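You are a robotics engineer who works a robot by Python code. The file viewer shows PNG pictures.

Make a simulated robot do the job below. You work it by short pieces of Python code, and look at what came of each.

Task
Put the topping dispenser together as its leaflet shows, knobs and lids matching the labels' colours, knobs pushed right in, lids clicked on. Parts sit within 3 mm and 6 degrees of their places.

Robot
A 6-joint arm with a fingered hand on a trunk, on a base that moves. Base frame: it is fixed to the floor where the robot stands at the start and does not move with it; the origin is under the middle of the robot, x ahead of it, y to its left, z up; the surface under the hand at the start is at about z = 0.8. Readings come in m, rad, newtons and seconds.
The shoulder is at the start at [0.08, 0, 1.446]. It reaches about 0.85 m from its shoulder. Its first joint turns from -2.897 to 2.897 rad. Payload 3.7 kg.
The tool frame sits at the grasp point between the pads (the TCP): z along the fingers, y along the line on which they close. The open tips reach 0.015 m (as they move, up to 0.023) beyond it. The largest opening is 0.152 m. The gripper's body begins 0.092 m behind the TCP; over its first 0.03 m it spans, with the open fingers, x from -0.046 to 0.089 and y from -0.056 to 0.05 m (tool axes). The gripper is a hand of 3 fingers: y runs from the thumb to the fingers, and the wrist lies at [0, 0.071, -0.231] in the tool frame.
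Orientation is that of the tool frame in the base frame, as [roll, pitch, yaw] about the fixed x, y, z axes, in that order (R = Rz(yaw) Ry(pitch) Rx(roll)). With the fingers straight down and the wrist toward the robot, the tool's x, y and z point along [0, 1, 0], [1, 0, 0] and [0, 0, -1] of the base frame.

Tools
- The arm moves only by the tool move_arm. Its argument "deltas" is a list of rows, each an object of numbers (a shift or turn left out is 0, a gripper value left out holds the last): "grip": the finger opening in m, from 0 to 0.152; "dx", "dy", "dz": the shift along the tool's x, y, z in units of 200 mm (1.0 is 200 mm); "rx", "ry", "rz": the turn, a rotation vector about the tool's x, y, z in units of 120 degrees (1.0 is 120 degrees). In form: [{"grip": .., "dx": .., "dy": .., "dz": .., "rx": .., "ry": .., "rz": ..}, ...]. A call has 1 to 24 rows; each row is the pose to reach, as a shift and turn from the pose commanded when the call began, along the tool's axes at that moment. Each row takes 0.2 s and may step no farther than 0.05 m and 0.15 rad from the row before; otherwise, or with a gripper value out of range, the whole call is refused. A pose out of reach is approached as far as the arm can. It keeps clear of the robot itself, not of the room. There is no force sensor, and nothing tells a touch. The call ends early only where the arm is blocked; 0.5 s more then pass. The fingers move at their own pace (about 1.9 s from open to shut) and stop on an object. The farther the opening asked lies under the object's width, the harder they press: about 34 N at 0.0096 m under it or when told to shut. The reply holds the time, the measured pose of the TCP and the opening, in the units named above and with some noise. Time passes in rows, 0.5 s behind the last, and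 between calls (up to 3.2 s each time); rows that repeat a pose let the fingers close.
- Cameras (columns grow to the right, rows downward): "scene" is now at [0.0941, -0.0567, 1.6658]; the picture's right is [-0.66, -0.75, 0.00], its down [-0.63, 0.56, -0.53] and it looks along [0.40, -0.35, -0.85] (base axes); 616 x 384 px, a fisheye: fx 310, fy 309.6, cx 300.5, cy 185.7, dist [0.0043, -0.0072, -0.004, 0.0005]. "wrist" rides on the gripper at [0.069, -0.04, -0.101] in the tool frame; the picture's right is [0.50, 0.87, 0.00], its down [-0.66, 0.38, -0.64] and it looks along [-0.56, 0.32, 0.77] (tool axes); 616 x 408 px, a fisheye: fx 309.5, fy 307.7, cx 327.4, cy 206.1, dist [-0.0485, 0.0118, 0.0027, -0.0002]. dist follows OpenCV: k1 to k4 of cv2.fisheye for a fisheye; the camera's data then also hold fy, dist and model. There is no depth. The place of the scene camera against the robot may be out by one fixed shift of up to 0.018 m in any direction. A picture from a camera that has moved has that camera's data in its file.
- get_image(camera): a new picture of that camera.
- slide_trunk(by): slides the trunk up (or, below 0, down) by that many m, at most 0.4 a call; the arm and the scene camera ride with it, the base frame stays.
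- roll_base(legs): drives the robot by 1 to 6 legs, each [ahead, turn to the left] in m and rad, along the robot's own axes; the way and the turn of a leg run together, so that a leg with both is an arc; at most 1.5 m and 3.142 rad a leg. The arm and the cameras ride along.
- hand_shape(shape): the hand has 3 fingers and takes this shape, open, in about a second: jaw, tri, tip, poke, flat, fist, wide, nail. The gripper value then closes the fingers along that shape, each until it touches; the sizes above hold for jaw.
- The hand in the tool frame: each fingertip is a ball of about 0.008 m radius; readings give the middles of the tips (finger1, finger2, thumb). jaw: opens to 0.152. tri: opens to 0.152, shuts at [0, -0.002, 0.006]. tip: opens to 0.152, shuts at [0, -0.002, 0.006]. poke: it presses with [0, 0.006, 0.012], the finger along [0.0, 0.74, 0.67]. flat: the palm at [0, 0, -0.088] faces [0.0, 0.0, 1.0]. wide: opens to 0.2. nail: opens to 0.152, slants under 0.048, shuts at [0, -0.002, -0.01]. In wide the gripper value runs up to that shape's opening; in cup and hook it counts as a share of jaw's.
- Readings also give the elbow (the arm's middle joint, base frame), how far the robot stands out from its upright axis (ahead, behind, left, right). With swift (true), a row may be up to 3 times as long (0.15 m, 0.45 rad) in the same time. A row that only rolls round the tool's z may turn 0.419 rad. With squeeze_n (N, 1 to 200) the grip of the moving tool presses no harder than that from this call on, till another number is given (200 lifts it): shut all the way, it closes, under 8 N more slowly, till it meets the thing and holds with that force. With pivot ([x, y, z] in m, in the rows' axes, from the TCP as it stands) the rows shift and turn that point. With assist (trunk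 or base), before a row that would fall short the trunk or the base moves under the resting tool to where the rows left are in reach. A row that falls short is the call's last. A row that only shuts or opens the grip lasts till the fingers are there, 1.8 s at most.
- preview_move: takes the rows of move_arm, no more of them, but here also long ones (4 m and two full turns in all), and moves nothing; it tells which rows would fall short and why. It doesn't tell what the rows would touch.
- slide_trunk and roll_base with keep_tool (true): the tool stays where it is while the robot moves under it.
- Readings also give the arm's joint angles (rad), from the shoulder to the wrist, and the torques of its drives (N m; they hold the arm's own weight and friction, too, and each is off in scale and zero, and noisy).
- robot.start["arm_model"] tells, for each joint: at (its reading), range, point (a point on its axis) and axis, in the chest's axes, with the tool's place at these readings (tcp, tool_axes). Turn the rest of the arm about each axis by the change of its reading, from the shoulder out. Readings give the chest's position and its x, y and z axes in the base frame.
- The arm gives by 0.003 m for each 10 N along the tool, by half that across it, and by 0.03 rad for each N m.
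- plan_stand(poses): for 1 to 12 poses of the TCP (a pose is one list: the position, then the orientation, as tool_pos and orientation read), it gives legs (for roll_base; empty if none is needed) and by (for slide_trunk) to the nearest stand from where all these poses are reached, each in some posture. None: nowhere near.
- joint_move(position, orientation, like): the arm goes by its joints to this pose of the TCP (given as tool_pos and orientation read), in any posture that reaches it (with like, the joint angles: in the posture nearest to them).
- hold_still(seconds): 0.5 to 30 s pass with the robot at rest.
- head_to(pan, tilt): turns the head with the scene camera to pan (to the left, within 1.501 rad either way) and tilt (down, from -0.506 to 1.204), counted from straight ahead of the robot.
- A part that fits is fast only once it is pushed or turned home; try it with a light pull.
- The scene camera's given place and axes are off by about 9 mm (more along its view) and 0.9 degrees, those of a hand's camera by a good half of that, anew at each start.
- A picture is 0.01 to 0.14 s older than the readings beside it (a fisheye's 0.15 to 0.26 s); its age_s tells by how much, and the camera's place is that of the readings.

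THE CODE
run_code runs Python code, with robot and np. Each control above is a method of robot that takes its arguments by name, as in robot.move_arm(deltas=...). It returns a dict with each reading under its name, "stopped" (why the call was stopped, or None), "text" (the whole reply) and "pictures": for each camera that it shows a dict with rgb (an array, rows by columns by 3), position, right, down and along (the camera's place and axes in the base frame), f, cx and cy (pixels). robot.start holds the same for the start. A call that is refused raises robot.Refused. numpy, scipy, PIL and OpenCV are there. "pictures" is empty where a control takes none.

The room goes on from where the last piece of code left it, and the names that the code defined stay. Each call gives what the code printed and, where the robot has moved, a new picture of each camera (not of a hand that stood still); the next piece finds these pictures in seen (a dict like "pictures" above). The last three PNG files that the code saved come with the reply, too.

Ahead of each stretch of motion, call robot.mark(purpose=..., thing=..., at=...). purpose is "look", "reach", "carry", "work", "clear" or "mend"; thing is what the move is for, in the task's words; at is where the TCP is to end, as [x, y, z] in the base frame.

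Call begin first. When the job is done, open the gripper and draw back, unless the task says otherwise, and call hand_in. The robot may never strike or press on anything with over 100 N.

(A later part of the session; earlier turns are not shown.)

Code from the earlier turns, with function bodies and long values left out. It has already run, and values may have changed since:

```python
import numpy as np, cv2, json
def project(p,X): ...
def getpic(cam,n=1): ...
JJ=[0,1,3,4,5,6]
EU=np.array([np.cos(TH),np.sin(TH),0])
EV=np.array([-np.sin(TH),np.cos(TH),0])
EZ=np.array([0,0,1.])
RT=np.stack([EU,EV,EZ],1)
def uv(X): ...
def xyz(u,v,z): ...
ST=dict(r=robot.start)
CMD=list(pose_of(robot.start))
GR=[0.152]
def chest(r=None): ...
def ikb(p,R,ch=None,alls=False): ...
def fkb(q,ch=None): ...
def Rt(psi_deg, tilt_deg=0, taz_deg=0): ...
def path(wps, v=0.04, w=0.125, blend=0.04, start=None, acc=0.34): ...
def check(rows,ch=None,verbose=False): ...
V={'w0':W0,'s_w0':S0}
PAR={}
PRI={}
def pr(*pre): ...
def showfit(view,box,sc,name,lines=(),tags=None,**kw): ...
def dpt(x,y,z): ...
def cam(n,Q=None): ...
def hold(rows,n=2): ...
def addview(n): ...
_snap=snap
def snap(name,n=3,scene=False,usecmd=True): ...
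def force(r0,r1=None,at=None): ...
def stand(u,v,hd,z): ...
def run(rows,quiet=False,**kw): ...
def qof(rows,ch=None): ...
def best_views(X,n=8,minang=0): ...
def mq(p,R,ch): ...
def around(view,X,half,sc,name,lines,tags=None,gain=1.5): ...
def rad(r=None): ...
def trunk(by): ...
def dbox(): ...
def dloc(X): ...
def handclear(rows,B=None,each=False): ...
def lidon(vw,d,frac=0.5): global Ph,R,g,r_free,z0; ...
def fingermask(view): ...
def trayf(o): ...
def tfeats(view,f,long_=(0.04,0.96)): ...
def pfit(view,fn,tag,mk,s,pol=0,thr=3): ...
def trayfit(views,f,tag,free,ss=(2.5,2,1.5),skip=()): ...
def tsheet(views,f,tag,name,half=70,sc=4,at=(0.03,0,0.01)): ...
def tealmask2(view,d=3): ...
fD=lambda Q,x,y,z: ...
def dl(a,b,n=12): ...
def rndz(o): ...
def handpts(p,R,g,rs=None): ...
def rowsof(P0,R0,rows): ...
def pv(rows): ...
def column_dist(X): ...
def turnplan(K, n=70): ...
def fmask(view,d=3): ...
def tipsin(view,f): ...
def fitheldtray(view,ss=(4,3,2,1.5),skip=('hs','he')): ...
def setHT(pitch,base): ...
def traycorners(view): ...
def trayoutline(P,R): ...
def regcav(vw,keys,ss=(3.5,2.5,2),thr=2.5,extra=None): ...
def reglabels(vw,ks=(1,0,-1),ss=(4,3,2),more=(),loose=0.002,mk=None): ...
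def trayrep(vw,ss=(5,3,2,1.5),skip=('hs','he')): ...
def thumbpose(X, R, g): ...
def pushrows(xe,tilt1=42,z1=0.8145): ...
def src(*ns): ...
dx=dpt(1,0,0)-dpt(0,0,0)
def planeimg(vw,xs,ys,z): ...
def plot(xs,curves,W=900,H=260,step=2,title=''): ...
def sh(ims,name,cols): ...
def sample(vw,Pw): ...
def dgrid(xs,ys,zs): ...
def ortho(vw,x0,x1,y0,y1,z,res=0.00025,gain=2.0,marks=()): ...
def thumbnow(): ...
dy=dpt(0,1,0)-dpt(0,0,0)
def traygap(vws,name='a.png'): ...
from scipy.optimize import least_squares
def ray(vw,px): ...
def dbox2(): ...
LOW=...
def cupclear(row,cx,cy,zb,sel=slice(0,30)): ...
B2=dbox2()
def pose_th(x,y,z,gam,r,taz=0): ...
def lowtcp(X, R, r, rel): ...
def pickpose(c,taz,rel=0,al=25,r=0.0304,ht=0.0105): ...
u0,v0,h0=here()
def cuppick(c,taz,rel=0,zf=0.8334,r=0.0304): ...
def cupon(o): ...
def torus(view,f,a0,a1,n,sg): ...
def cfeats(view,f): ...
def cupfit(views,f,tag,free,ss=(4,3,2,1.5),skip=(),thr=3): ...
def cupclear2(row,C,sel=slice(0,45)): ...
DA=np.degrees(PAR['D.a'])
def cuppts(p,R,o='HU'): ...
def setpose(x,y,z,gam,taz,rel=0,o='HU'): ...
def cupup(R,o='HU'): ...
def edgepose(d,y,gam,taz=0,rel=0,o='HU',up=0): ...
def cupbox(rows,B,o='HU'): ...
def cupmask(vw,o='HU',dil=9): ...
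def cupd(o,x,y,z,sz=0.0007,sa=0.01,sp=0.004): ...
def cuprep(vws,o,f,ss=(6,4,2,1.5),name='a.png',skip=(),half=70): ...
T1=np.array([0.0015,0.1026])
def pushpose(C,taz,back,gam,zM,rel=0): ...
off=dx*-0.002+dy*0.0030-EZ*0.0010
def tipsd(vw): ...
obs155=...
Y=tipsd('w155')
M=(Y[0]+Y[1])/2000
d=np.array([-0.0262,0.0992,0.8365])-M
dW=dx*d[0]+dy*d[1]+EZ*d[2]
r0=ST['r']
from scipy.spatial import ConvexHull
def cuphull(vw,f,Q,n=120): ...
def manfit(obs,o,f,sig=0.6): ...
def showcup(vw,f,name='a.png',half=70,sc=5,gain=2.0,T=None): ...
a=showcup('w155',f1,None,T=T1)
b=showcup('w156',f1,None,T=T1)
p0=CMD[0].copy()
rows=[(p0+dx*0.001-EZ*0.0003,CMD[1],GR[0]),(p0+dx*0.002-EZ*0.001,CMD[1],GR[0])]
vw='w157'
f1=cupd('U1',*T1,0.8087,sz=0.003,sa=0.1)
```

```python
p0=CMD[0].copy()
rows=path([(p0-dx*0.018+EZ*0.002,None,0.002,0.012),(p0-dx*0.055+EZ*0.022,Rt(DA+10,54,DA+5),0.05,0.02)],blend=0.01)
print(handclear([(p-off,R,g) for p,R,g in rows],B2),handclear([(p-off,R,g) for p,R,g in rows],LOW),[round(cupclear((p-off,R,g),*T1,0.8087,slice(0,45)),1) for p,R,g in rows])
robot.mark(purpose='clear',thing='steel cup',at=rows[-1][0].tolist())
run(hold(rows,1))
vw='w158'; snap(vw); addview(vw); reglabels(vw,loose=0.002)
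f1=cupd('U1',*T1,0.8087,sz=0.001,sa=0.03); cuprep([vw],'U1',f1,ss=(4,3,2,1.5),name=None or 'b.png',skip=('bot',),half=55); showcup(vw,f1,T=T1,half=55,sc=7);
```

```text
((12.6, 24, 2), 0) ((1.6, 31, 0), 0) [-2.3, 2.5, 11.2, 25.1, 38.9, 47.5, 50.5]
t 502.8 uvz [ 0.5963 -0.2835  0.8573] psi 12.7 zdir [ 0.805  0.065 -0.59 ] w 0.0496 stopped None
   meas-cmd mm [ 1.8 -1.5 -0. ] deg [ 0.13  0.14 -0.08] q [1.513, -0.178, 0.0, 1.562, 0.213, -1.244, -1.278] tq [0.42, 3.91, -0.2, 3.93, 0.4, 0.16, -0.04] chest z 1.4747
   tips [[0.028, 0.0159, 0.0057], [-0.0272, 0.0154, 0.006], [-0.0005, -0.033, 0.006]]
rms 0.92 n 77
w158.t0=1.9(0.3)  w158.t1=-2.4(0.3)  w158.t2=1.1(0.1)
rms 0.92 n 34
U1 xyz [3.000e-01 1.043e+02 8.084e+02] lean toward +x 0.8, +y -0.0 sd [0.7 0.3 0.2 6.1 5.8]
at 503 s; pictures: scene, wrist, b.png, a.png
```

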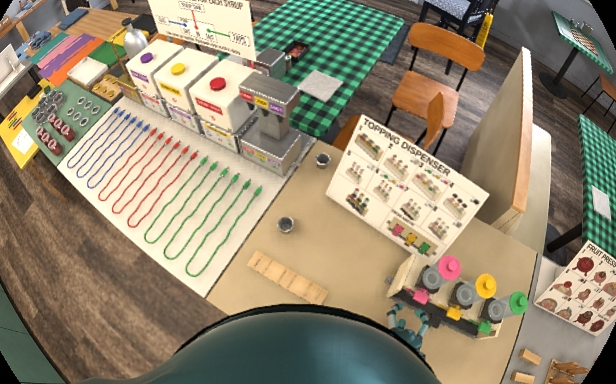

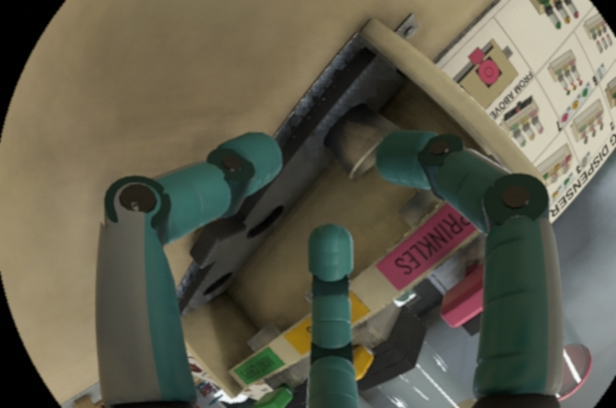

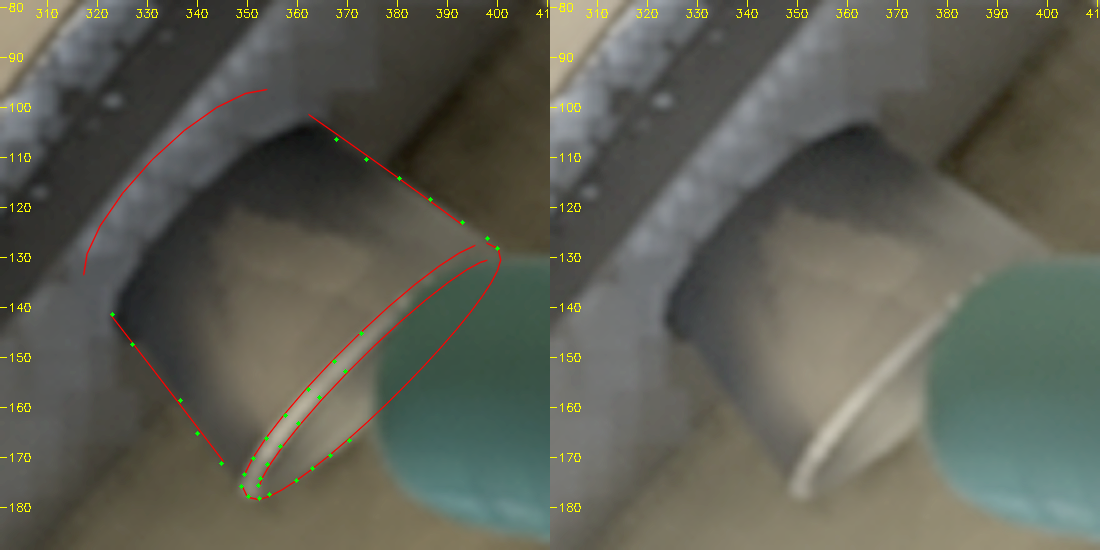

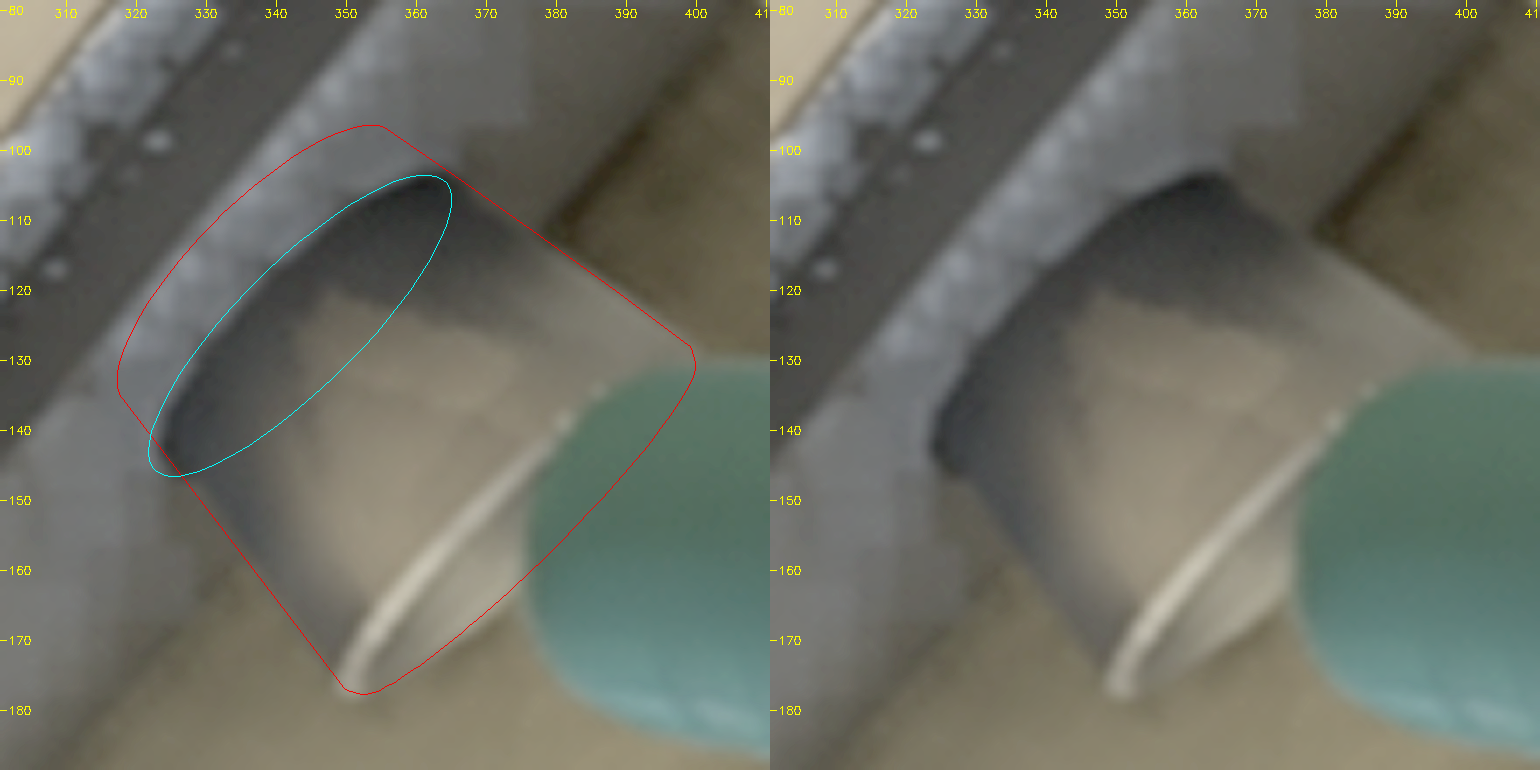

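```python
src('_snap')
_snap('s158',3,True) if False else None
print([k for k in V if k.startswith('s')][-8:]); print([PAR[f'leaf.{i}'] for i in range(3)])
print(best_views(xyz(0.943,0.168,0.82),10))
```

```text
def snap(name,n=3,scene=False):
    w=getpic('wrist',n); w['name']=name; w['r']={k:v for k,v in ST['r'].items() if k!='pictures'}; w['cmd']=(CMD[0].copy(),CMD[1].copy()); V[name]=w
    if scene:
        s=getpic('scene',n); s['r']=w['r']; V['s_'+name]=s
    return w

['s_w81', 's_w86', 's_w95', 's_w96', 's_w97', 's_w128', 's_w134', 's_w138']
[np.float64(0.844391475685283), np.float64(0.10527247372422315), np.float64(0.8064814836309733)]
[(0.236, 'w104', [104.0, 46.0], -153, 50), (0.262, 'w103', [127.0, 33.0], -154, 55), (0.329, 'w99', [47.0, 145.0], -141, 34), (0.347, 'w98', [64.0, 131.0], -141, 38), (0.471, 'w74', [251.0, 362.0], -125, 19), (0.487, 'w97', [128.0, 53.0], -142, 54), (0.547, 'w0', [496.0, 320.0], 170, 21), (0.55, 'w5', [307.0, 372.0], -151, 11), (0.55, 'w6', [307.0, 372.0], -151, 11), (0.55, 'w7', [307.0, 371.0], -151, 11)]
at 503 s; pictures: none, as the robot has not moved
```

```python
s_=getpic('scene',3); s_['r']={k:v for k,v in ST['r'].items() if k!='pictures'}; V['s_w158']=s_; addview('s_w158')
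ims=[showfit('s_w158',(270,95,400,225),6,None,[],tags=[],sharp=0.4,gain=1.0)]
addview('w104'); addview('w99')
ims.append(showfit('w104',(0,0,195,195),4,None,[],tags=[],sharp=0.4,gain=1.0))
sh(ims,'a.png',2)
def rayuv(vw,px,z=None,v=None):
    o,d=ray(vw,np.array(px,float)); O=uv(dpt(*o)); D_=dpt(*(o+d))@RT-dpt(*o)@RT; O=dpt(*o)@RT
    t=(z-O[2])/D_[2] if z is not None else (v-O[1])/D_[1]; return np.round(O+t*D_,4)
import types
def ray(vw,px):
    C=cam(vw); g=lambda a:np.array(C['along'])*np.cos(np.hypot(*a))+(np.array(C['right'])*a[0]+np.array(C['down'])*a[1])*np.sinc(np.hypot(*a)/np.pi)
    a=least_squares(lambda a:project(C,np.array(C['position'])+g(a))-px,[(px[0]-310)/309+1e-3,(px[1]-200)/309]).x
    o=dloc(np.array(C['position'])); return o,dloc(np.array(C['position'])+g(a))-o
print(rayuv('s_w158',(326,193),z=0.806),rayuv('s_w158',(362,114.5),v=0.105),rayuv('s_w158',(323,159),z=0.84),rayuv('s_w158',(286,224),z=0.84),rayuv('s_w158',(284,176),z=0.805),rayuv('s_w158',(434,267),z=0.806))
```

```text
[0.8488 0.108  0.806 ] [1.0652 0.105  0.9885] [0.9428 0.172  0.84  ] [0.6757 0.1557 0.84  ] [0.8355 0.2634 0.805 ] [ 0.7869 -0.3163  0.806 ]
at 503 s; pictures: a.png
```

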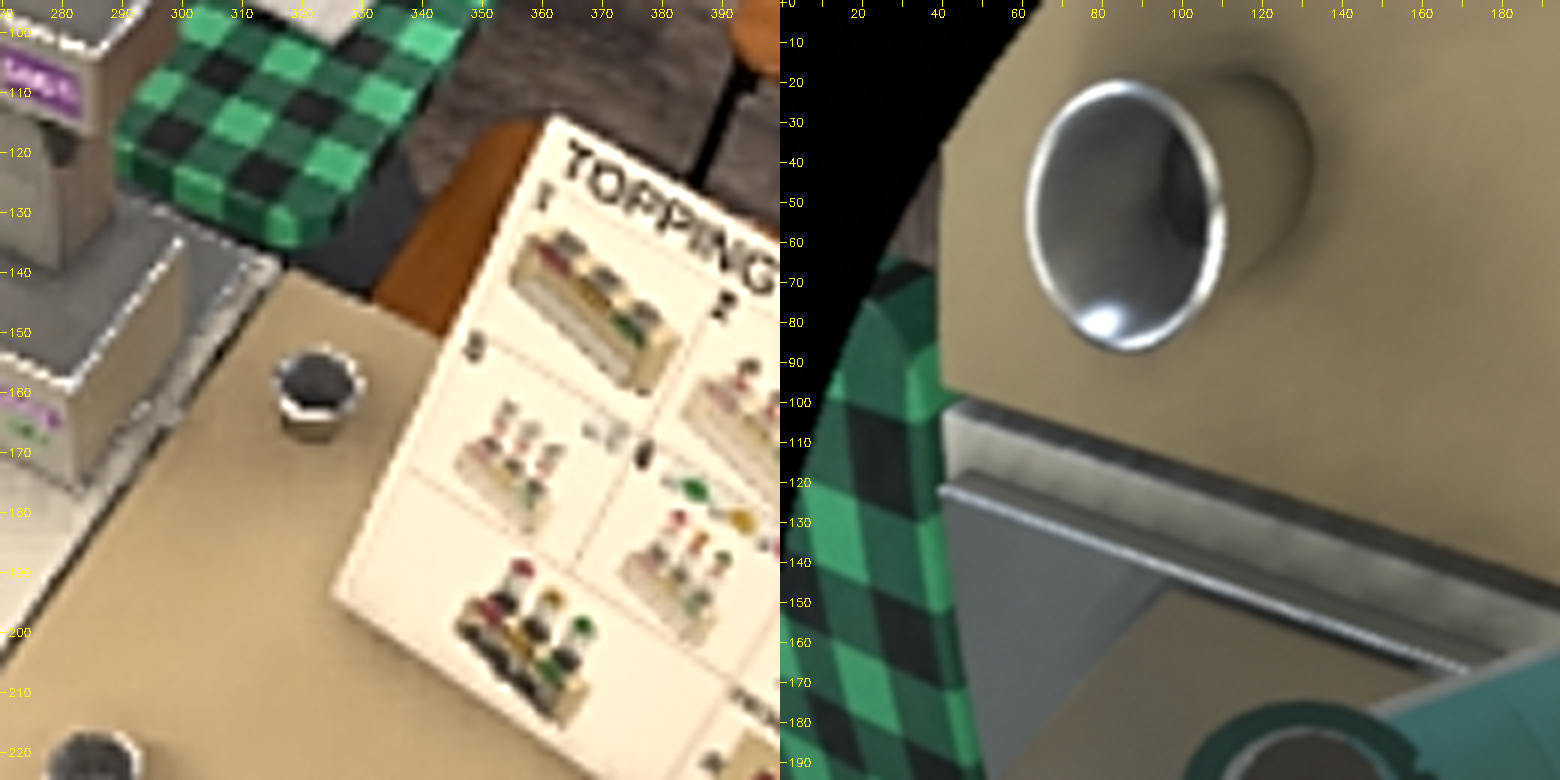

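```python
ims=[showfit('s_w158',(225,60,345,190),6,None,[],tags=[],sharp=0.4,gain=1.0)]
addview('w0'); addview('w74')
print(best_views(xyz(0.87,0.3,1.0),14))
for vw in ('w0','w74'):
    c=project(cam(vw),xyz(0.88,0.28,0.93)); print(vw,c)
ims.append(showfit('w150',(370,270,500,408),6,None,[],tags=[],sharp=0.4,gain=1.0))
sh(ims,'a.png',2)
print([(k,uv(cam(k)['position']).round(2).tolist()) for k in V if k.startswith('s')])
```

```text
[(0.212, 'w103', [100.0, 366.0], -107, 9), (0.406, 'w97', [89.0, 214.0], -116, 32), (0.556, 'w150', [455.0, 372.0], -166, -5), (0.563, 'w1', [153.0, 268.0], -151, 16), (0.667, 'w83', [92.0, 376.0], -102, 7), (0.667, 'w84', [96.0, 381.0], -102, 6), (0.669, 'w96', [121.0, 324.0], -105, 19), (0.706, 'w11', [520.0, 319.0], -111, 6), (0.708, 'w12', [519.0, 320.0], -111, 6), (0.708, 'w13', [521.0, 320.0], -111, 5), (0.708, 'w14', [519.0, 319.0], -111, 6), (0.708, 'w15', [514.0, 323.0], -111, 5), (0.709, 'w16', [518.0, 323.0], -111, 4), (0.709, 'w17', [518.0, 314.0], -111, 7)]
w0 [576.50149386 336.54410341]
w74 [319.54606776 440.65577841]
[('s_w0', [0.12, -0.03, 1.68]), ('s_w1', [0.12, -0.03, 1.68]), ('s_w2', [0.26, -0.25, 1.68]), ('s_w3', [0.29, -0.18, 1.71]), ('s_w4', [0.29, -0.18, 1.71]), ('s_w25', [0.29, -0.18, 1.71]), ('s_w31', [0.29, -0.18, 1.71]), ('s_w40', [0.29, -0.18, 1.71]), ('s_w41', [0.37, -0.4, 1.71]), ('s_w42', [0.37, -0.4, 1.52]), ('s_w68', [0.37, -0.4, 1.71]), ('s_w74', [0.37, -0.4, 1.59]), ('s_w81', [0.37, -0.4, 1.59]), ('s_w86', [0.37, -0.4, 1.59]), ('s_w95', [0.37, -0.4, 1.71]), ('s_w96', [0.36, -0.33, 1.71]), ('s_w97', [0.38, -0.07, 1.71]), ('s_w128', [0.38, -0.07, 1.52]), ('s_w134', [0.38, -0.07, 1.71]), ('s_w138', [0.38, -0.07, 1.71]), ('s_w158', [0.38, -0.07, 1.71])]
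at 503 s; pictures: a.png
```

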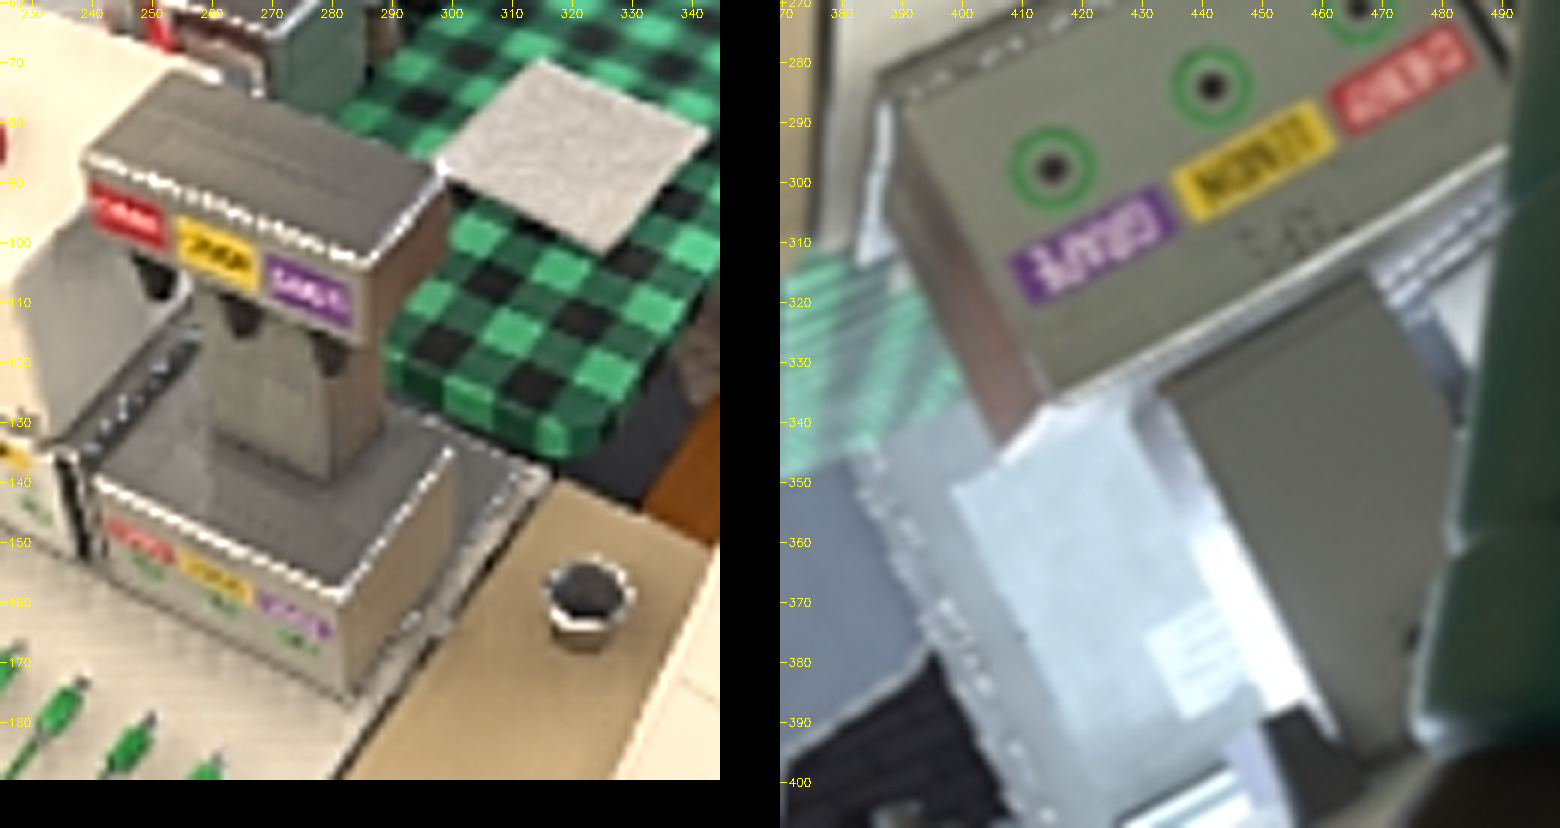

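```python
for n_,p_ in (('base front top',(281,158.5)),('base back top',(299.5,135)),('head front top',(286,102.5)),('head front bottom',(284,118)),('head back top',(298.5,88))):
    print(n_,[rayuv('s_w158',p_,v=v_).tolist() for v_ in(0.255,0.265,0.275)])
print('w150 base bottom corner',rayuv('w150',(387,283),v=0.263),'top',rayuv('w150',(415,336),v=0.263))
o,d=ray('s_w158',np.array([362,114.5])); O=dpt(*o)@RT; D_=dpt(*(o+d))@RT-O
bl=np.array([0.8466,0.1065,0.806]); eb=np.array([0.7869-0.8488,-0.3163-0.108,0]); eb/=np.linalg.norm(eb); t=((bl-O)@eb)/(D_@eb); tl=O+t*D_; print('leaflet top left',tl)
addview('w103'); addview('w97')
sh([showfit('w103',(0,150,258,408),3,None,[],tags=[],gain=1.0),showfit('w97',(0,0,300,300),3,None,[],tags=[],gain=1.0)],'a.png',2)
```

```text
base front top [[0.8162, 0.255, 0.9395], [0.8297, 0.265, 0.9155], [0.8433, 0.275, 0.8916]]
base back top [[0.9266, 0.255, 0.9348], [0.9436, 0.265, 0.9107], [0.9606, 0.275, 0.8866]]
head front top [[0.8588, 0.255, 1.1396], [0.8737, 0.265, 1.122], [0.8886, 0.275, 1.1043]]
head front bottom [[0.8456, 0.255, 1.0925], [0.86, 0.265, 1.0733], [0.8745, 0.275, 1.0542]]
head back top [[0.9221, 0.255, 1.1409], [0.9389, 0.265, 1.1233], [0.9558, 0.275, 1.1057]]
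w150 base bottom corner [0.866  0.263  0.7935] top [0.8585 0.263  0.9062]
leaflet top left [0.98837268 0.08581716 1.06923962]
at 503 s; pictures: a.png
```

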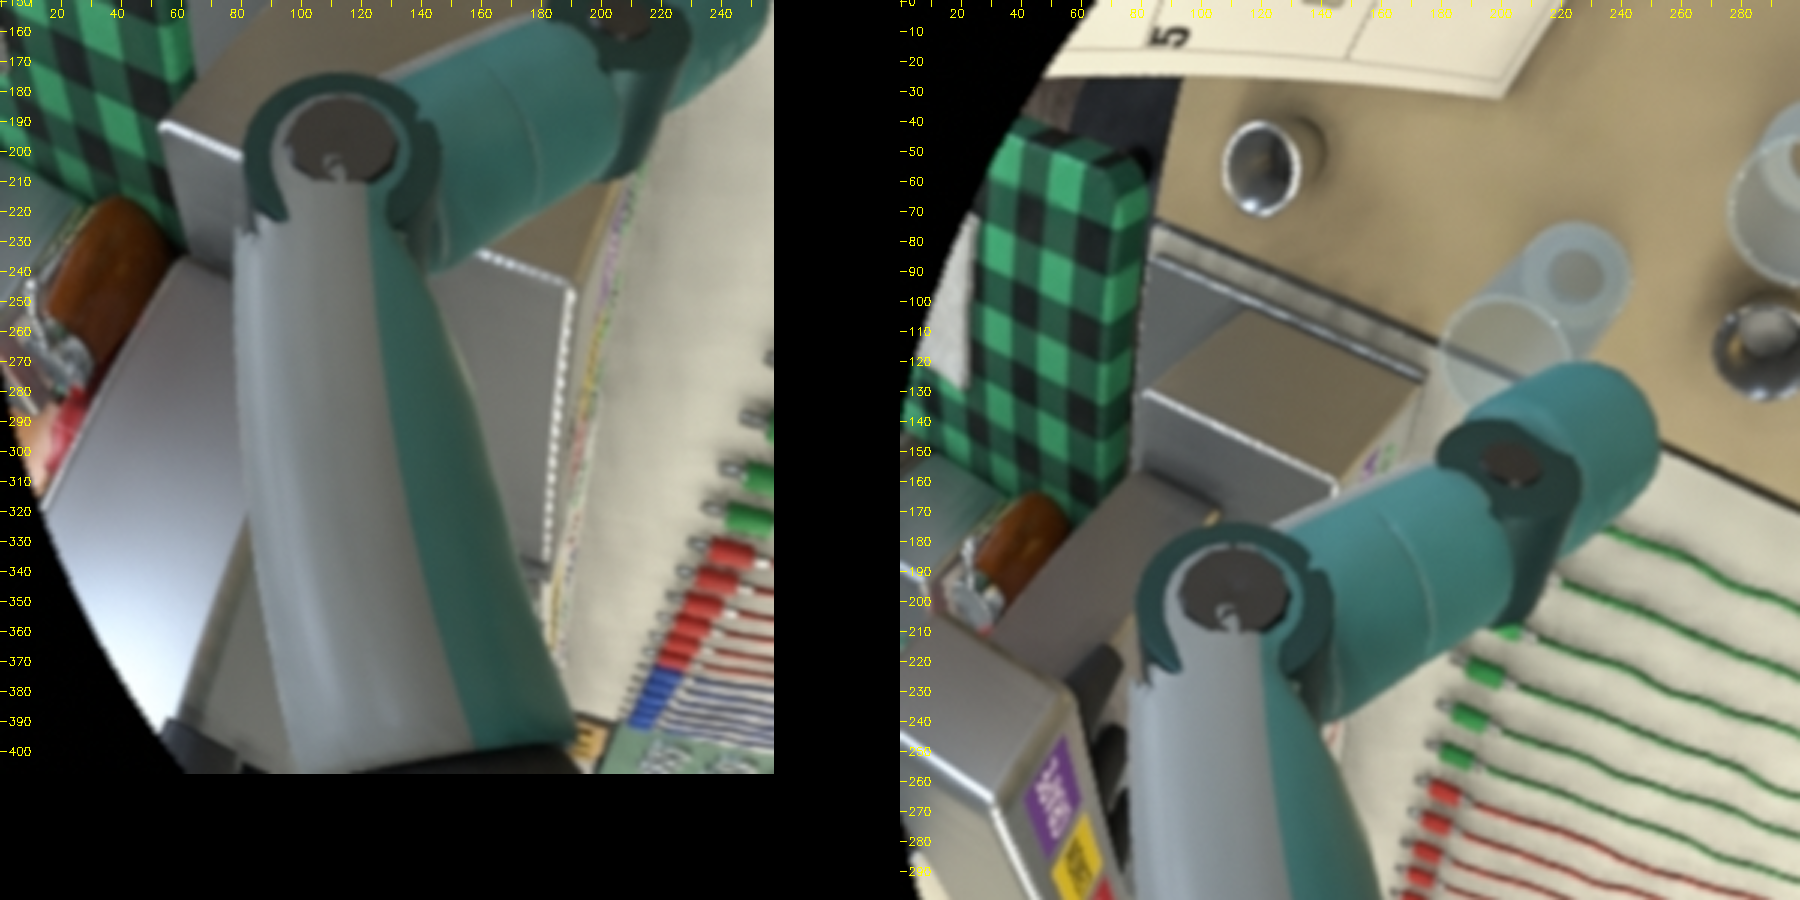

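```python
def tri(obs):
    A=np.zeros((3,3)); b=np.zeros(3); L=[]
    for vw,px in obs:
        o,d=ray(vw,np.array(px,float)); O=dpt(*o)@RT; D_=dpt(*(o+d))@RT-O; D_/=np.linalg.norm(D_); M_=np.eye(3)-np.outer(D_,D_); A+=M_; b+=M_@O; L.append((M_,O))
    X=np.linalg.solve(A,b); return np.round(X,4),[round(float(np.linalg.norm(M_@(X-O)))*1000,1) for M_,O in L]
print('base front top',tri([('s_w158',(281,158.5)),('w97',(145,163)),('w103',(190,247))]))
print('base back top',tri([('s_w158',(299.5,135)),('w97',(81,131)),('w103',(54,191))]))
print('head front top',tri([('s_w158',(286,102.5)),('w97',(31,266))]))
print('head front bottom',tri([('s_w158',(284,118)),('w97',(56,228))]))
print('leaflet bl',tri([('s_w158',(325,194)),('w97',(201,32))]))
print('c3',tri([('s_w158',(322.7,159)),('w97',(120.3,55.5)),('w104',(86,53.5))]))
```

```text
base front top (array([0.8327, 0.2671, 0.9086]), [1.0, 0.7, 1.1])
base back top (array([0.9513, 0.2667, 0.9054]), [3.5, 1.8, 1.8])
head front top (array([0.8817, 0.2708, 1.1117]), [0.5, 0.5])
head front bottom (array([0.8803, 0.2761, 1.0529]), [3.9, 3.9])
leaflet bl (array([0.8502, 0.1103, 0.7918]), [1.7, 1.7])
c3 (array([0.9538, 0.1753, 0.8252]), [2.5, 0.8, 2.2])
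at 503 s; pictures: none, as the robot has not moved
```

```python
SODA=np.array([[0.822,0.965,0.26,0.45,0.79,0.915],[0.865,0.955,0.265,0.45,1.04,1.128],[0.875,0.95,0.28,0.45,0.9,1.05],[0.82,1.03,0.25,0.45,0.79,0.815]])
LB=np.array([0.846,0.108,0.80]); LT=np.array([0.988,0.088,1.072]); LE=eb*0.44
def leafdist(Y):
    a=LT-LB; Z=Y-LB; s=np.clip(Z@a/(a@a),0,1); t=np.clip(Z@LE/(LE@LE),0,1); return np.linalg.norm(Z-s[:,None]*a-t[:,None]*LE,axis=1)
def boxd(Y,B): return np.linalg.norm(np.maximum(np.maximum(B[None,:,0::2]-Y[:,None],Y[:,None]-B[None,:,1::2]),0),axis=2).min(1)
def roomclear(row,ch_=None,q=None):
    X,r=handpts(*row)
    if ch_ is not None:
        if q is None:
            so=[s for s in ikb(row[0],row[1],ch_,True) if s[0][5]<0]; q=max(so,key=lambda s:s[1])[0] if so else None
        if q is not None: J=fkb(q,ch_)[2]; X=np.vstack([X,np.linspace(J[2],J[4],12)]); r=np.r_[r,[0.05]*12]
    Y=X@RT; return round(float((leafdist(Y)-r).min()*1000)),round(float((boxd(Y,SODA)-r).min()*1000))
C3=(0.945,0.171)
for rel in(120,0,-120):
    for taz in(-45,-30,-15,0,10,20,30,45):
        p,R=cuppick(C3,taz,rel); 
        cl=[roomclear((p-R[:,2]*d,R,0.056)) for d in(0,0.025,0.05)]
        print(rel,taz,'leaf,soda',np.min(cl,0),' reach',[mq(p,R,stand(u0,v0,h0,z)) for z in(1.36,1.33,1.30,1.27,1.24,1.20)])
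```

```text
120 -45 leaf,soda [ 21 -50]  reach [-9, -9, -9, -9, -9, -9]
120 -30 leaf,soda [ 17 -40]  reach [-9, -9, -9, -9, -9, -9]
120 -15 leaf,soda [ 14 -19]  reach [-9, -9, -9, -9, -9, -9]
120 0 leaf,soda [11 10]  reach [-9, -9, -9, -9, -9, 0.37]
120 10 leaf,soda [ 7 24]  reach [-9, -9, -9, 0.26, 0.47, 0.63]
120 20 leaf,soda [-3 25]  reach [-9, -9, 0.32, 0.52, 0.66, 0.76]
120 30 leaf,soda [-9 28]  reach [-9, 0.24, 0.5, 0.66, 0.77, 0.85]
120 45 leaf,soda [-10  36]  reach [-9, 0.41, 0.6, 0.74, 0.79, 0.73]
0 -45 leaf,soda [ 21 -10]  reach [-9, -9, -9, -9, -9, -9]
0 -30 leaf,soda [17 -9]  reach [-9, -9, -9, -9, -9, -9]
0 -15 leaf,soda [14 -5]  reach [-9, -9, -9, -9, -9, -9]
0 0 leaf,soda [11 -1]  reach [-9, -9, -9, -9, -9, -9]
0 10 leaf,soda [13 14]  reach [-9, -9, -9, -9, -9, -9]
0 20 leaf,soda [ 8 25]  reach [-9, -9, -9, -9, -9, -9]
0 30 leaf,soda [ 1 28]  reach [-9, -9, -9, -9, -9, -9]
0 45 leaf,soda [-5 36]  reach [-9, -9, -9, -9, -9, -9]
-120 -45 leaf,soda [21 -8]  reach [-9, -9, -9, -9, 0.35, 0.21]
-120 -30 leaf,soda [17 18]  reach [-9, -9, 0.06, -0.07, -0.14, -0.08]
-120 -15 leaf,soda [14 24]  reach [-9, 0.32, 0.32, 0.31, 0.31, 0.31]
-120 0 leaf,soda [11 24]  reach [-9, 0.41, 0.61, 0.74, 0.73, 0.68]
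-120 10 leaf,soda [13 24]  reach [-9, 0.36, 0.57, 0.71, 0.82, 0.91]
-120 20 leaf,soda [ 8 25]  reach [-9, 0.15, 0.46, 0.63, 0.75, 0.83]
-120 30 leaf,soda [ 1 28]  reach [-9, -9, 0.22, 0.47, 0.62, 0.73]
-120 45 leaf,soda [-6 36]  reach [-9, -9, -9, -9, 0.17, 0.45]
at 503 s; pictures: none, as the robot has not moved
```

```python
for taz in(3,5,7,9):
    p,R=cuppick(C3,taz,120); print(taz,[roomclear((p-R[:,2]*d,R,0.056),stand(u0,v0,h0,1.23)) for d in(0,0.025,0.05)],[mq(p,R,stand(u0,v0,h0,z)) for z in(1.27,1.25,1.23,1.21)])
ZC=1.23; by=ZC-chest()[0][2]; ch2=stand(u0,v0,h0,ZC)
pG,RG=cuppick(C3,6,120); pre=pG-RG[:,2]*0.05
pH=xyz(0.80,0.135,0.905); RH=Rt(130,27,10)
rowsA=path([(xyz(0.585,-0.17,0.93),Rt(40,45,10),0.056,0.045),(xyz(0.68,0.02,1.06),Rt(95,34,14),0.056,0.045),(pH-EZ*by,RH,0.056,0.045)],blend=0.08)
check(rowsA,verbose=False); pv(rowsA); print(handclear(rowsA,B2),np.min([roomclear(x,chest(),q) for x,q in zip(rowsA,qof(rowsA))],0)); print(np.round(qof(rowsA)[::3][:,JJ],2))
rowsB=path([(pre-EU*0.03+EZ*0.008,RG,0.056,0.035),(pre,RG,0.056,0.02)],start=(pH,RH,0.056),blend=0.03); check(rowsB,ch2)
print('descent',[roomclear((pH+EZ*h,RH,0.056),stand(u0,v0,h0,ZC+h)) for h in(0,0.05,0.1,0.15,0.2,0.245)],[roomclear(x,ch2) for x in rowsB])
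```

```text
3 [(16, 16), (21, 24), (12, 31)] [-9, -9, 0.31, 0.42]
5 [(13, 20), (21, 24), (13, 31)] [-9, 0.23, 0.38, 0.48]
7 [(11, 23), (21, 25), (13, 32)] [-9, 0.32, 0.44, 0.53]
9 [(8, 24), (22, 25), (13, 33)] [0.21, 0.39, 0.5, 0.58]
rows 20 min margin 0.10 max joint step 0.23 lowest elbow 1.13 end q [-0.27  0.48  1.83 -0.95 -1.74 -1.87]
preview: would fall short: row 7, 8, 9, 10, 11, 12, 13, 14, 15, 16, 17, 18, 19, 20 (row 7: the arm would meet the robot's body; short by 0.029 m and 0.105 rad; another posture of the arm reaches the last pose; with assist the robot looks for a place from which the rows are in reach)
fingertips at the last po
((12.8, 15, 0), 3) [175 103]
[[ 1.5  -0.2   1.59  0.2  -1.24 -1.28]
 [ 1.25 -0.39  1.93  0.03 -1.26 -1.22]
 [ 0.65 -0.48  2.19 -0.3  -1.39 -0.92]
 [ 0.11 -0.34  2.29 -0.59 -1.71 -0.88]
 [-0.16 -0.08  2.25 -0.83 -1.9  -1.19]
 [-0.25  0.23  2.07 -0.95 -1.86 -1.6 ]
 [-0.27  0.46  1.85 -0.95 -1.75 -1.85]]
rows 8 min margin 0.28 max joint step 0.20 lowest elbow 0.95 end q [-0.17  0.86  1.01 -0.9  -1.48 -1.55]
descent [(61, 76), (85, 93), (108, 92), (131, 92), (155, 96), (176, 104)] [(57, 73), (44, 65), (27, 56), (17, 43), (9, 35), (8, 33), (11, 32), (13, 32)]
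at 503 s; pictures: scene, wrist
```

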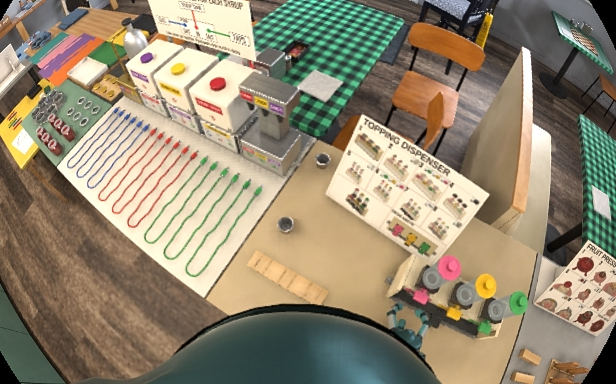

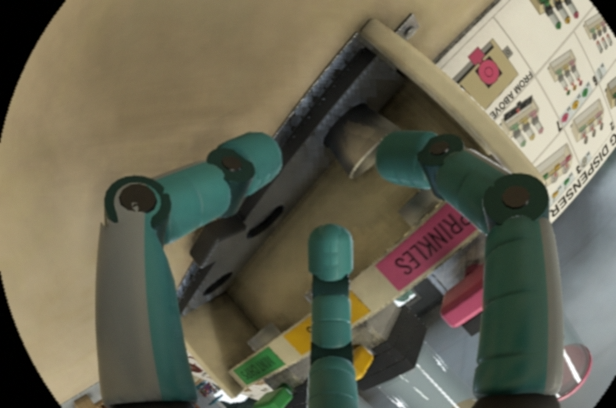

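```python
pH=xyz(0.80,0.145,0.905); RH=Rt(128,26,8)
rowsA=path([(xyz(0.578,-0.17,0.895),Rt(18,37,3),0.056,0.04),(xyz(0.675,-0.05,0.95),Rt(55,29,8),0.056,0.045),(xyz(0.76,0.07,1.06),Rt(100,27,8),0.056,0.045),(pH-EZ*by,RH,0.056,0.045)],blend=0.06)
ok=check(rowsA); r_=pv(rowsA); print(handclear(rowsA,B2),np.min([roomclear(x,chest(),q) for x,q in zip(rowsA,qof(rowsA))],0)); print(np.round(qof(rowsA)[::3][:,JJ],2))
pre=pG-RG[:,2]*0.05+EV*0.006
rowsB=path([(pre-EU*0.04+EZ*0.010+EV*0.003,RG,0.056,0.035),(pre,RG,0.056,0.02)],start=(pH,RH,0.056),blend=0.03); check(rowsB,ch2)
print([roomclear(x,ch2) for x in rowsB])
```

```text
rows 21 min margin 0.03 max joint step 0.27 lowest elbow 1.13 end q [-0.29  0.52  1.77 -0.97 -1.77 -1.83]
preview: every row is in reach
fingertips at the last pose, as now bent (base frame): [[0.781, -0.093, 1.13], [0.828, -0.073, 1.151], [0.82, -0.128, 1.151]]
((15.7, 15, 0), 3) [165  95]
[[ 1.49 -0.2   1.6   0.19 -1.25 -1.25]
 [ 0.97 -0.38  1.96 -0.12 -1.47 -0.79]
 [ 0.36 -0.26  2.03 -0.36 -1.78 -0.57]
 [ 0.07 -0.06  1.97 -0.56 -1.95 -0.75]
 [-0.1   0.12  1.92 -0.77 -1.97 -1.07]
 [-0.21  0.3   1.85 -0.92 -1.9  -1.41]
 [-0.28  0.47  1.79 -0.97 -1.8  -1.76]]
rows 8 min margin 0.25 max joint step 0.19 lowest elbow 0.95 end q [-0.18  0.87  0.98 -0.9  -1.48 -1.54]
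[(59, 63), (47, 55), (34, 44), (26, 33), (17, 27), (14, 27), (17, 26), (18, 26)]
at 503 s; pictures: scene, wrist
```

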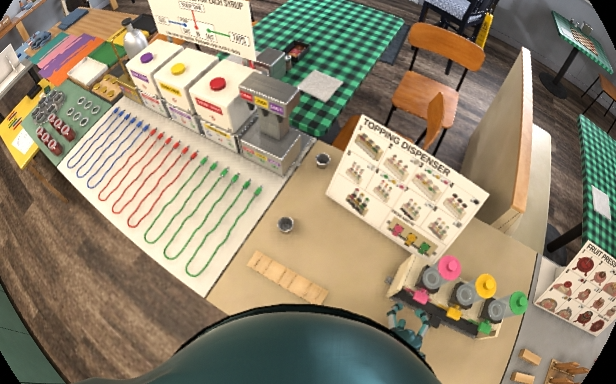

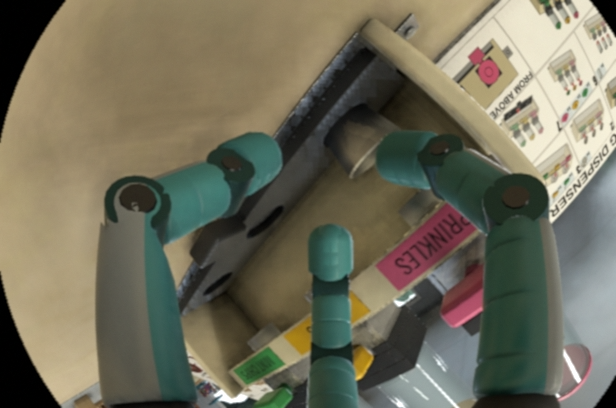

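```python
rowsA=path([(xyz(0.576,-0.17,0.895),Rt(18,37,3),0.056,0.04),(xyz(0.68,-0.05,0.95),Rt(55,32,8),0.056,0.045),(xyz(0.765,0.07,1.06),Rt(100,31,8),0.056,0.045),(pH-EZ*by,RH,0.056,0.045)],blend=0.06)
ok=check(rowsA); r_=pv(rowsA); print(handclear(rowsA,B2))
assert ok and 'every row' in r_['text'] and handclear(rowsA,B2)[0][0]>14
robot.mark(purpose='reach',thing='steel cup',at=pG.tolist())
run(rowsA,quiet=True); trunk(by)
vw='w159'; snap(vw); addview(vw)
gc3=cupon('c3'); PAR['c3.u'],PAR['c3.v']=C3
ln=[np.linspace(xyz(*LB),xyz(*LT),30),np.linspace(xyz(*LB),xyz(*(LB+LE)),30),np.linspace(xyz(0.83,0.266,0.81),xyz(0.83,0.266,0.908),10),np.linspace(xyz(0.83,0.266,0.908),xyz(0.95,0.266,0.908),10)]
showfit(vw,(0,0,616,408),2,'a.png',ln+list(cfeats(vw,gc3).values()),tags=[],gain=1.0);
```

```text
rows 21 min margin 0.08 max joint step 0.28 lowest elbow 1.13 end q [-0.29  0.52  1.77 -0.97 -1.77 -1.83]
preview: every row is in reach
fingertips at the last pose, as now bent (base frame): [[0.781, -0.093, 1.13], [0.828, -0.073, 1.151], [0.82, -0.128, 1.151]]
((17.1, 15, 0), 3)
t 510.8 uvz [0.8009 0.1441 0.9065] psi 125.3 zdir [ 0.431  0.062 -0.9  ] w 0.0563 stopped None
   meas-cmd mm [ 0.9 -0.9  1.5] deg [ 0.09  0.19 -0.12] q [-0.29, 0.518, 0.0, 1.775, -0.967, -1.773, -1.838] tq [0.29, 12.37, -0.3, 3.93, -0.46, 0.67, -0.03] chest z 1.231
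   tips [[0.032, 0.0181, 0.0057], [-0.0313, 0.0178, 0.0056], [-0.0004, -0.0368, 0.0064]]
at 511 s; pictures: scene, wrist, a.png
```

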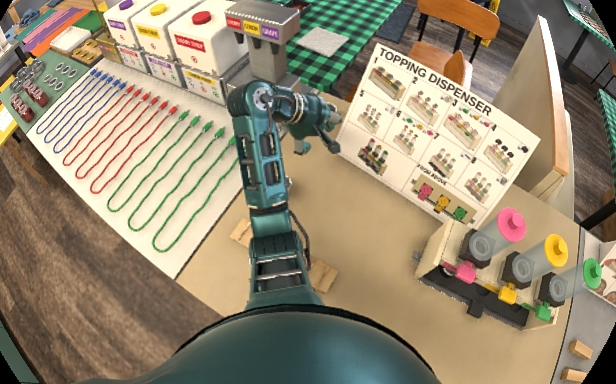

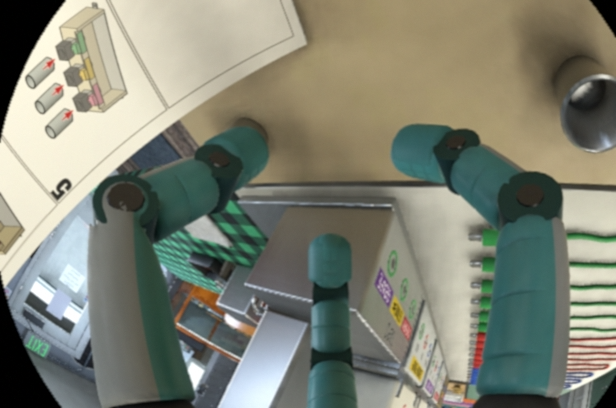

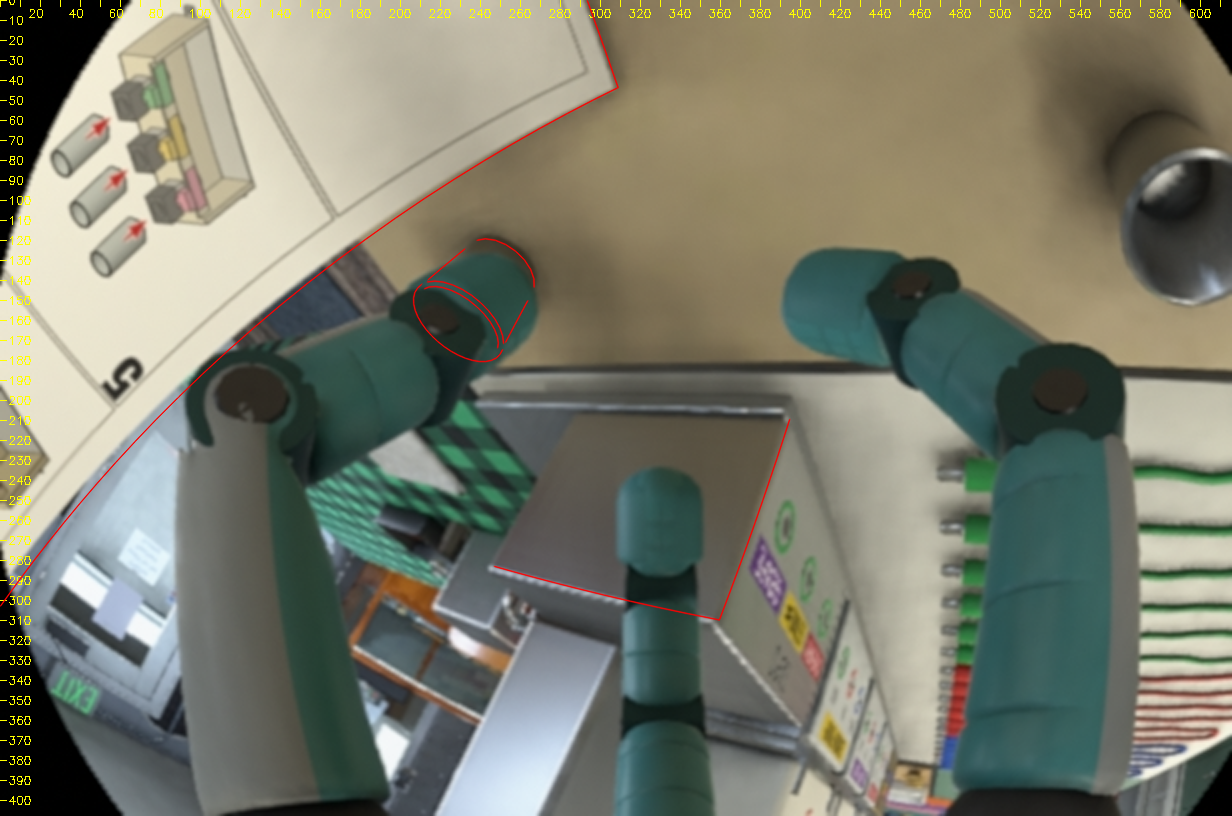

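```python
rows=path([(pre-EU*0.04+EZ*0.010+EV*0.003,RG,0.056,0.035),(pre,RG,0.056,0.02)],blend=0.03); ok=check(rows); r_=pv(rows)
assert ok and 'every row' in r_['text']
run(rows); vw='w160'; snap(vw); addview(vw)
showfit(vw,(0,0,616,408),2,'a.png',ln+list(cfeats(vw,gc3).values()),tags=[],gain=1.0);
```

```text
rows 8 min margin 0.25 max joint step 0.19 lowest elbow 0.95 end q [-0.18  0.86  0.99 -0.9  -1.48 -1.54]
preview: every row is in reach
fingertips at the last pose, as now bent (base frame): [[0.902, -0.1, 0.858], [0.957, -0.078, 0.88], [0.946, -0.14, 0.881]]
t 512.9 uvz [0.9244 0.1712 0.8771] psi 124.1 zdir [ 0.405  0.044 -0.913] w 0.0563 stopped None
   meas-cmd mm [ 2.3 -3.4 -1.3] deg [-0.06 -0.05  0.3 ] q [-0.18, 0.857, 0.0, 1.002, -0.899, -1.477, -1.553] tq [-0.09, 17.35, 0.09, 4.93, -0.77, 0.29, -0.06] chest z 1.231
   tips [[0.032, 0.0181, 0.0057], [-0.0313, 0.0178, 0.0056], [-0.0004, -0.0368, 0.0064]]
at 513 s; pictures: scene, wrist, a.png
```

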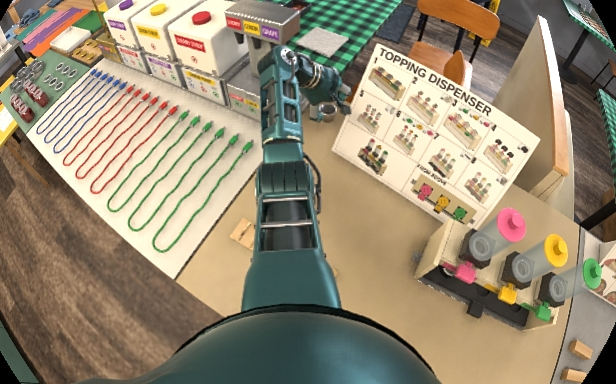

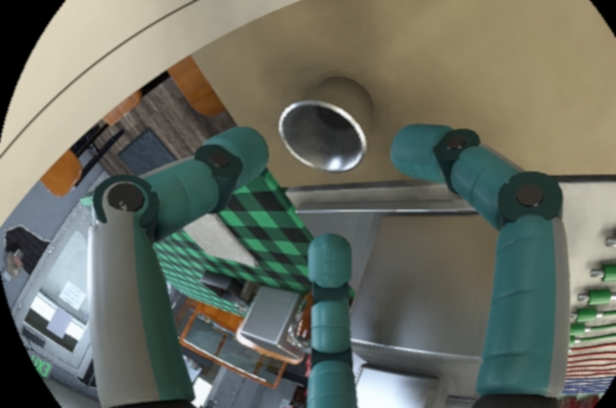

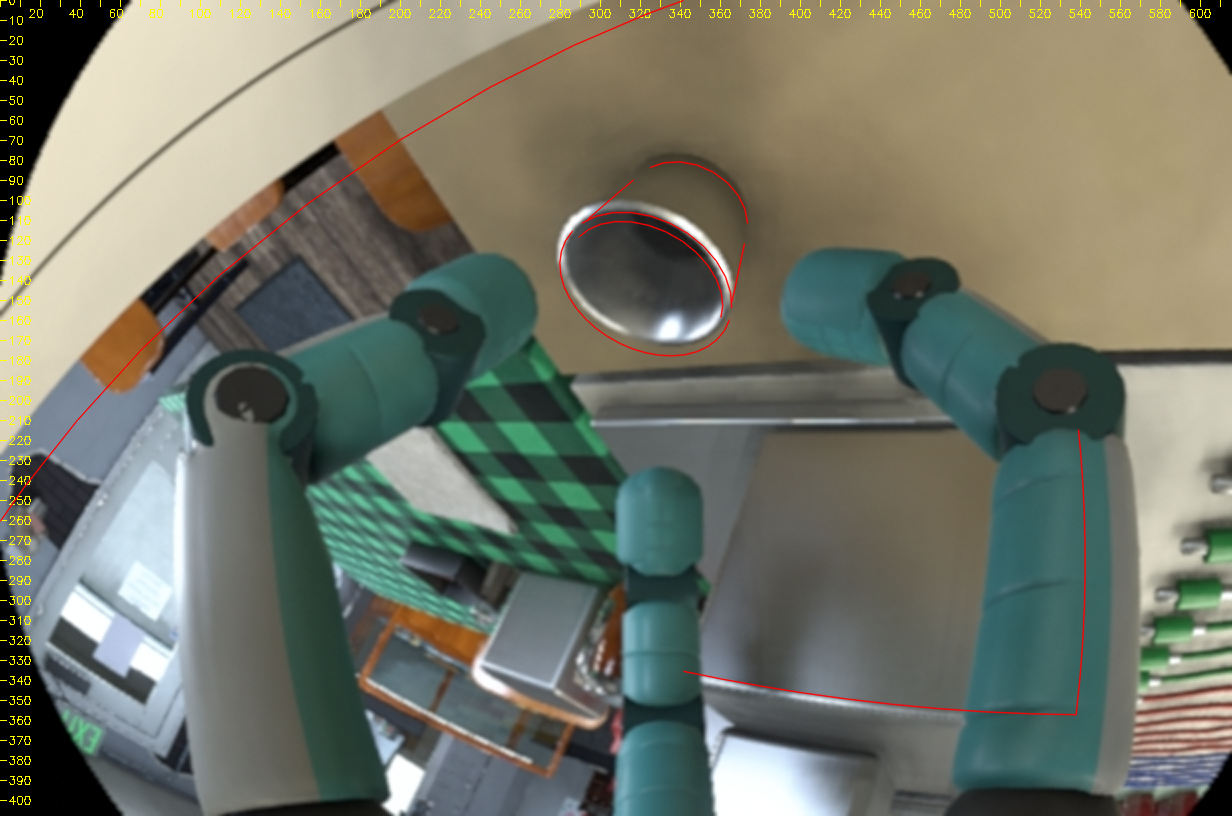

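```python
def cupfree(o,u,v,z=0.8032,sz=0.0015):
    for n_,v_,s_ in (('u',u,0.01),('v',v,0.01),('w',z,sz)): PAR[f'{o}.{n_}']=v_; PRI[f'{o}.{n_}']=(v_,s_)
    def f(Q,x,y,z):
        x,y,z=np.broadcast_arrays(x,y,z); return np.stack([Q[o+'.u']+x,Q[o+'.v']+y,Q[o+'.w']+z],-1)@RT.T
    return f
X=rayuv('w160',(322.5,136),z=0.8395); print(X)
g3=cupfree('k3',X[0],X[1]); cupfit(['w160'],g3,'Cu3',lambda n:n.startswith('k3.'),ss=(3,2,1.5,1.5)); pr('k3.')
g1=cupfree('k1',0.446,0.1956); cupfit(['w150'],g1,'Cu1',lambda n:n.startswith('k1.'),ss=(3,2,1.5,1.5)); pr('k1.')
around('w160',g3(PAR,0.,0.,0.02),65,6,'a.png',list(cfeats('w160',g3).values()),tags=['Cu3'],gain=1.0)
def planeof(vw,pts):
    Ds=[]
    for p in pts: o,d=ray(vw,np.array(p,float)); O=dpt(*o)@RT; Ds.append(dpt(*(o+d))@RT-O)
    n_=np.linalg.svd(np.array(Ds))[2][-1]; return n_,n_@O
n1,c1_=planeof('w159',[(308,45),(180,120),(60,228),(5,293)]); n2,c2_=planeof('w160',[(300,2),(190,56),(85,147),(20,215)])
for z_ in(0.80,0.9,1.0,1.072): print(z_,np.linalg.solve(np.array([n1,n2,[0,0,1]]),[c1_,c2_,z_]).round(4))
```

```text
[0.9423 0.1668 0.8395]
rms 1.17 n 59
k3.u=946.2(0.2)  k3.v=170.1(0.2)  k3.w=799.4(0.3)
rms 0.99 n 54
k1.u=448.0(0.2)  k1.v=196.3(0.1)  k1.w=801.6(0.3)
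0.8 [0.8064 0.1032 0.8   ]
0.9 [0.877  0.0978 0.9   ]
1.0 [0.9475 0.0923 1.    ]
1.072 [0.9982 0.0884 1.072 ]
at 513 s; pictures: a.png
```

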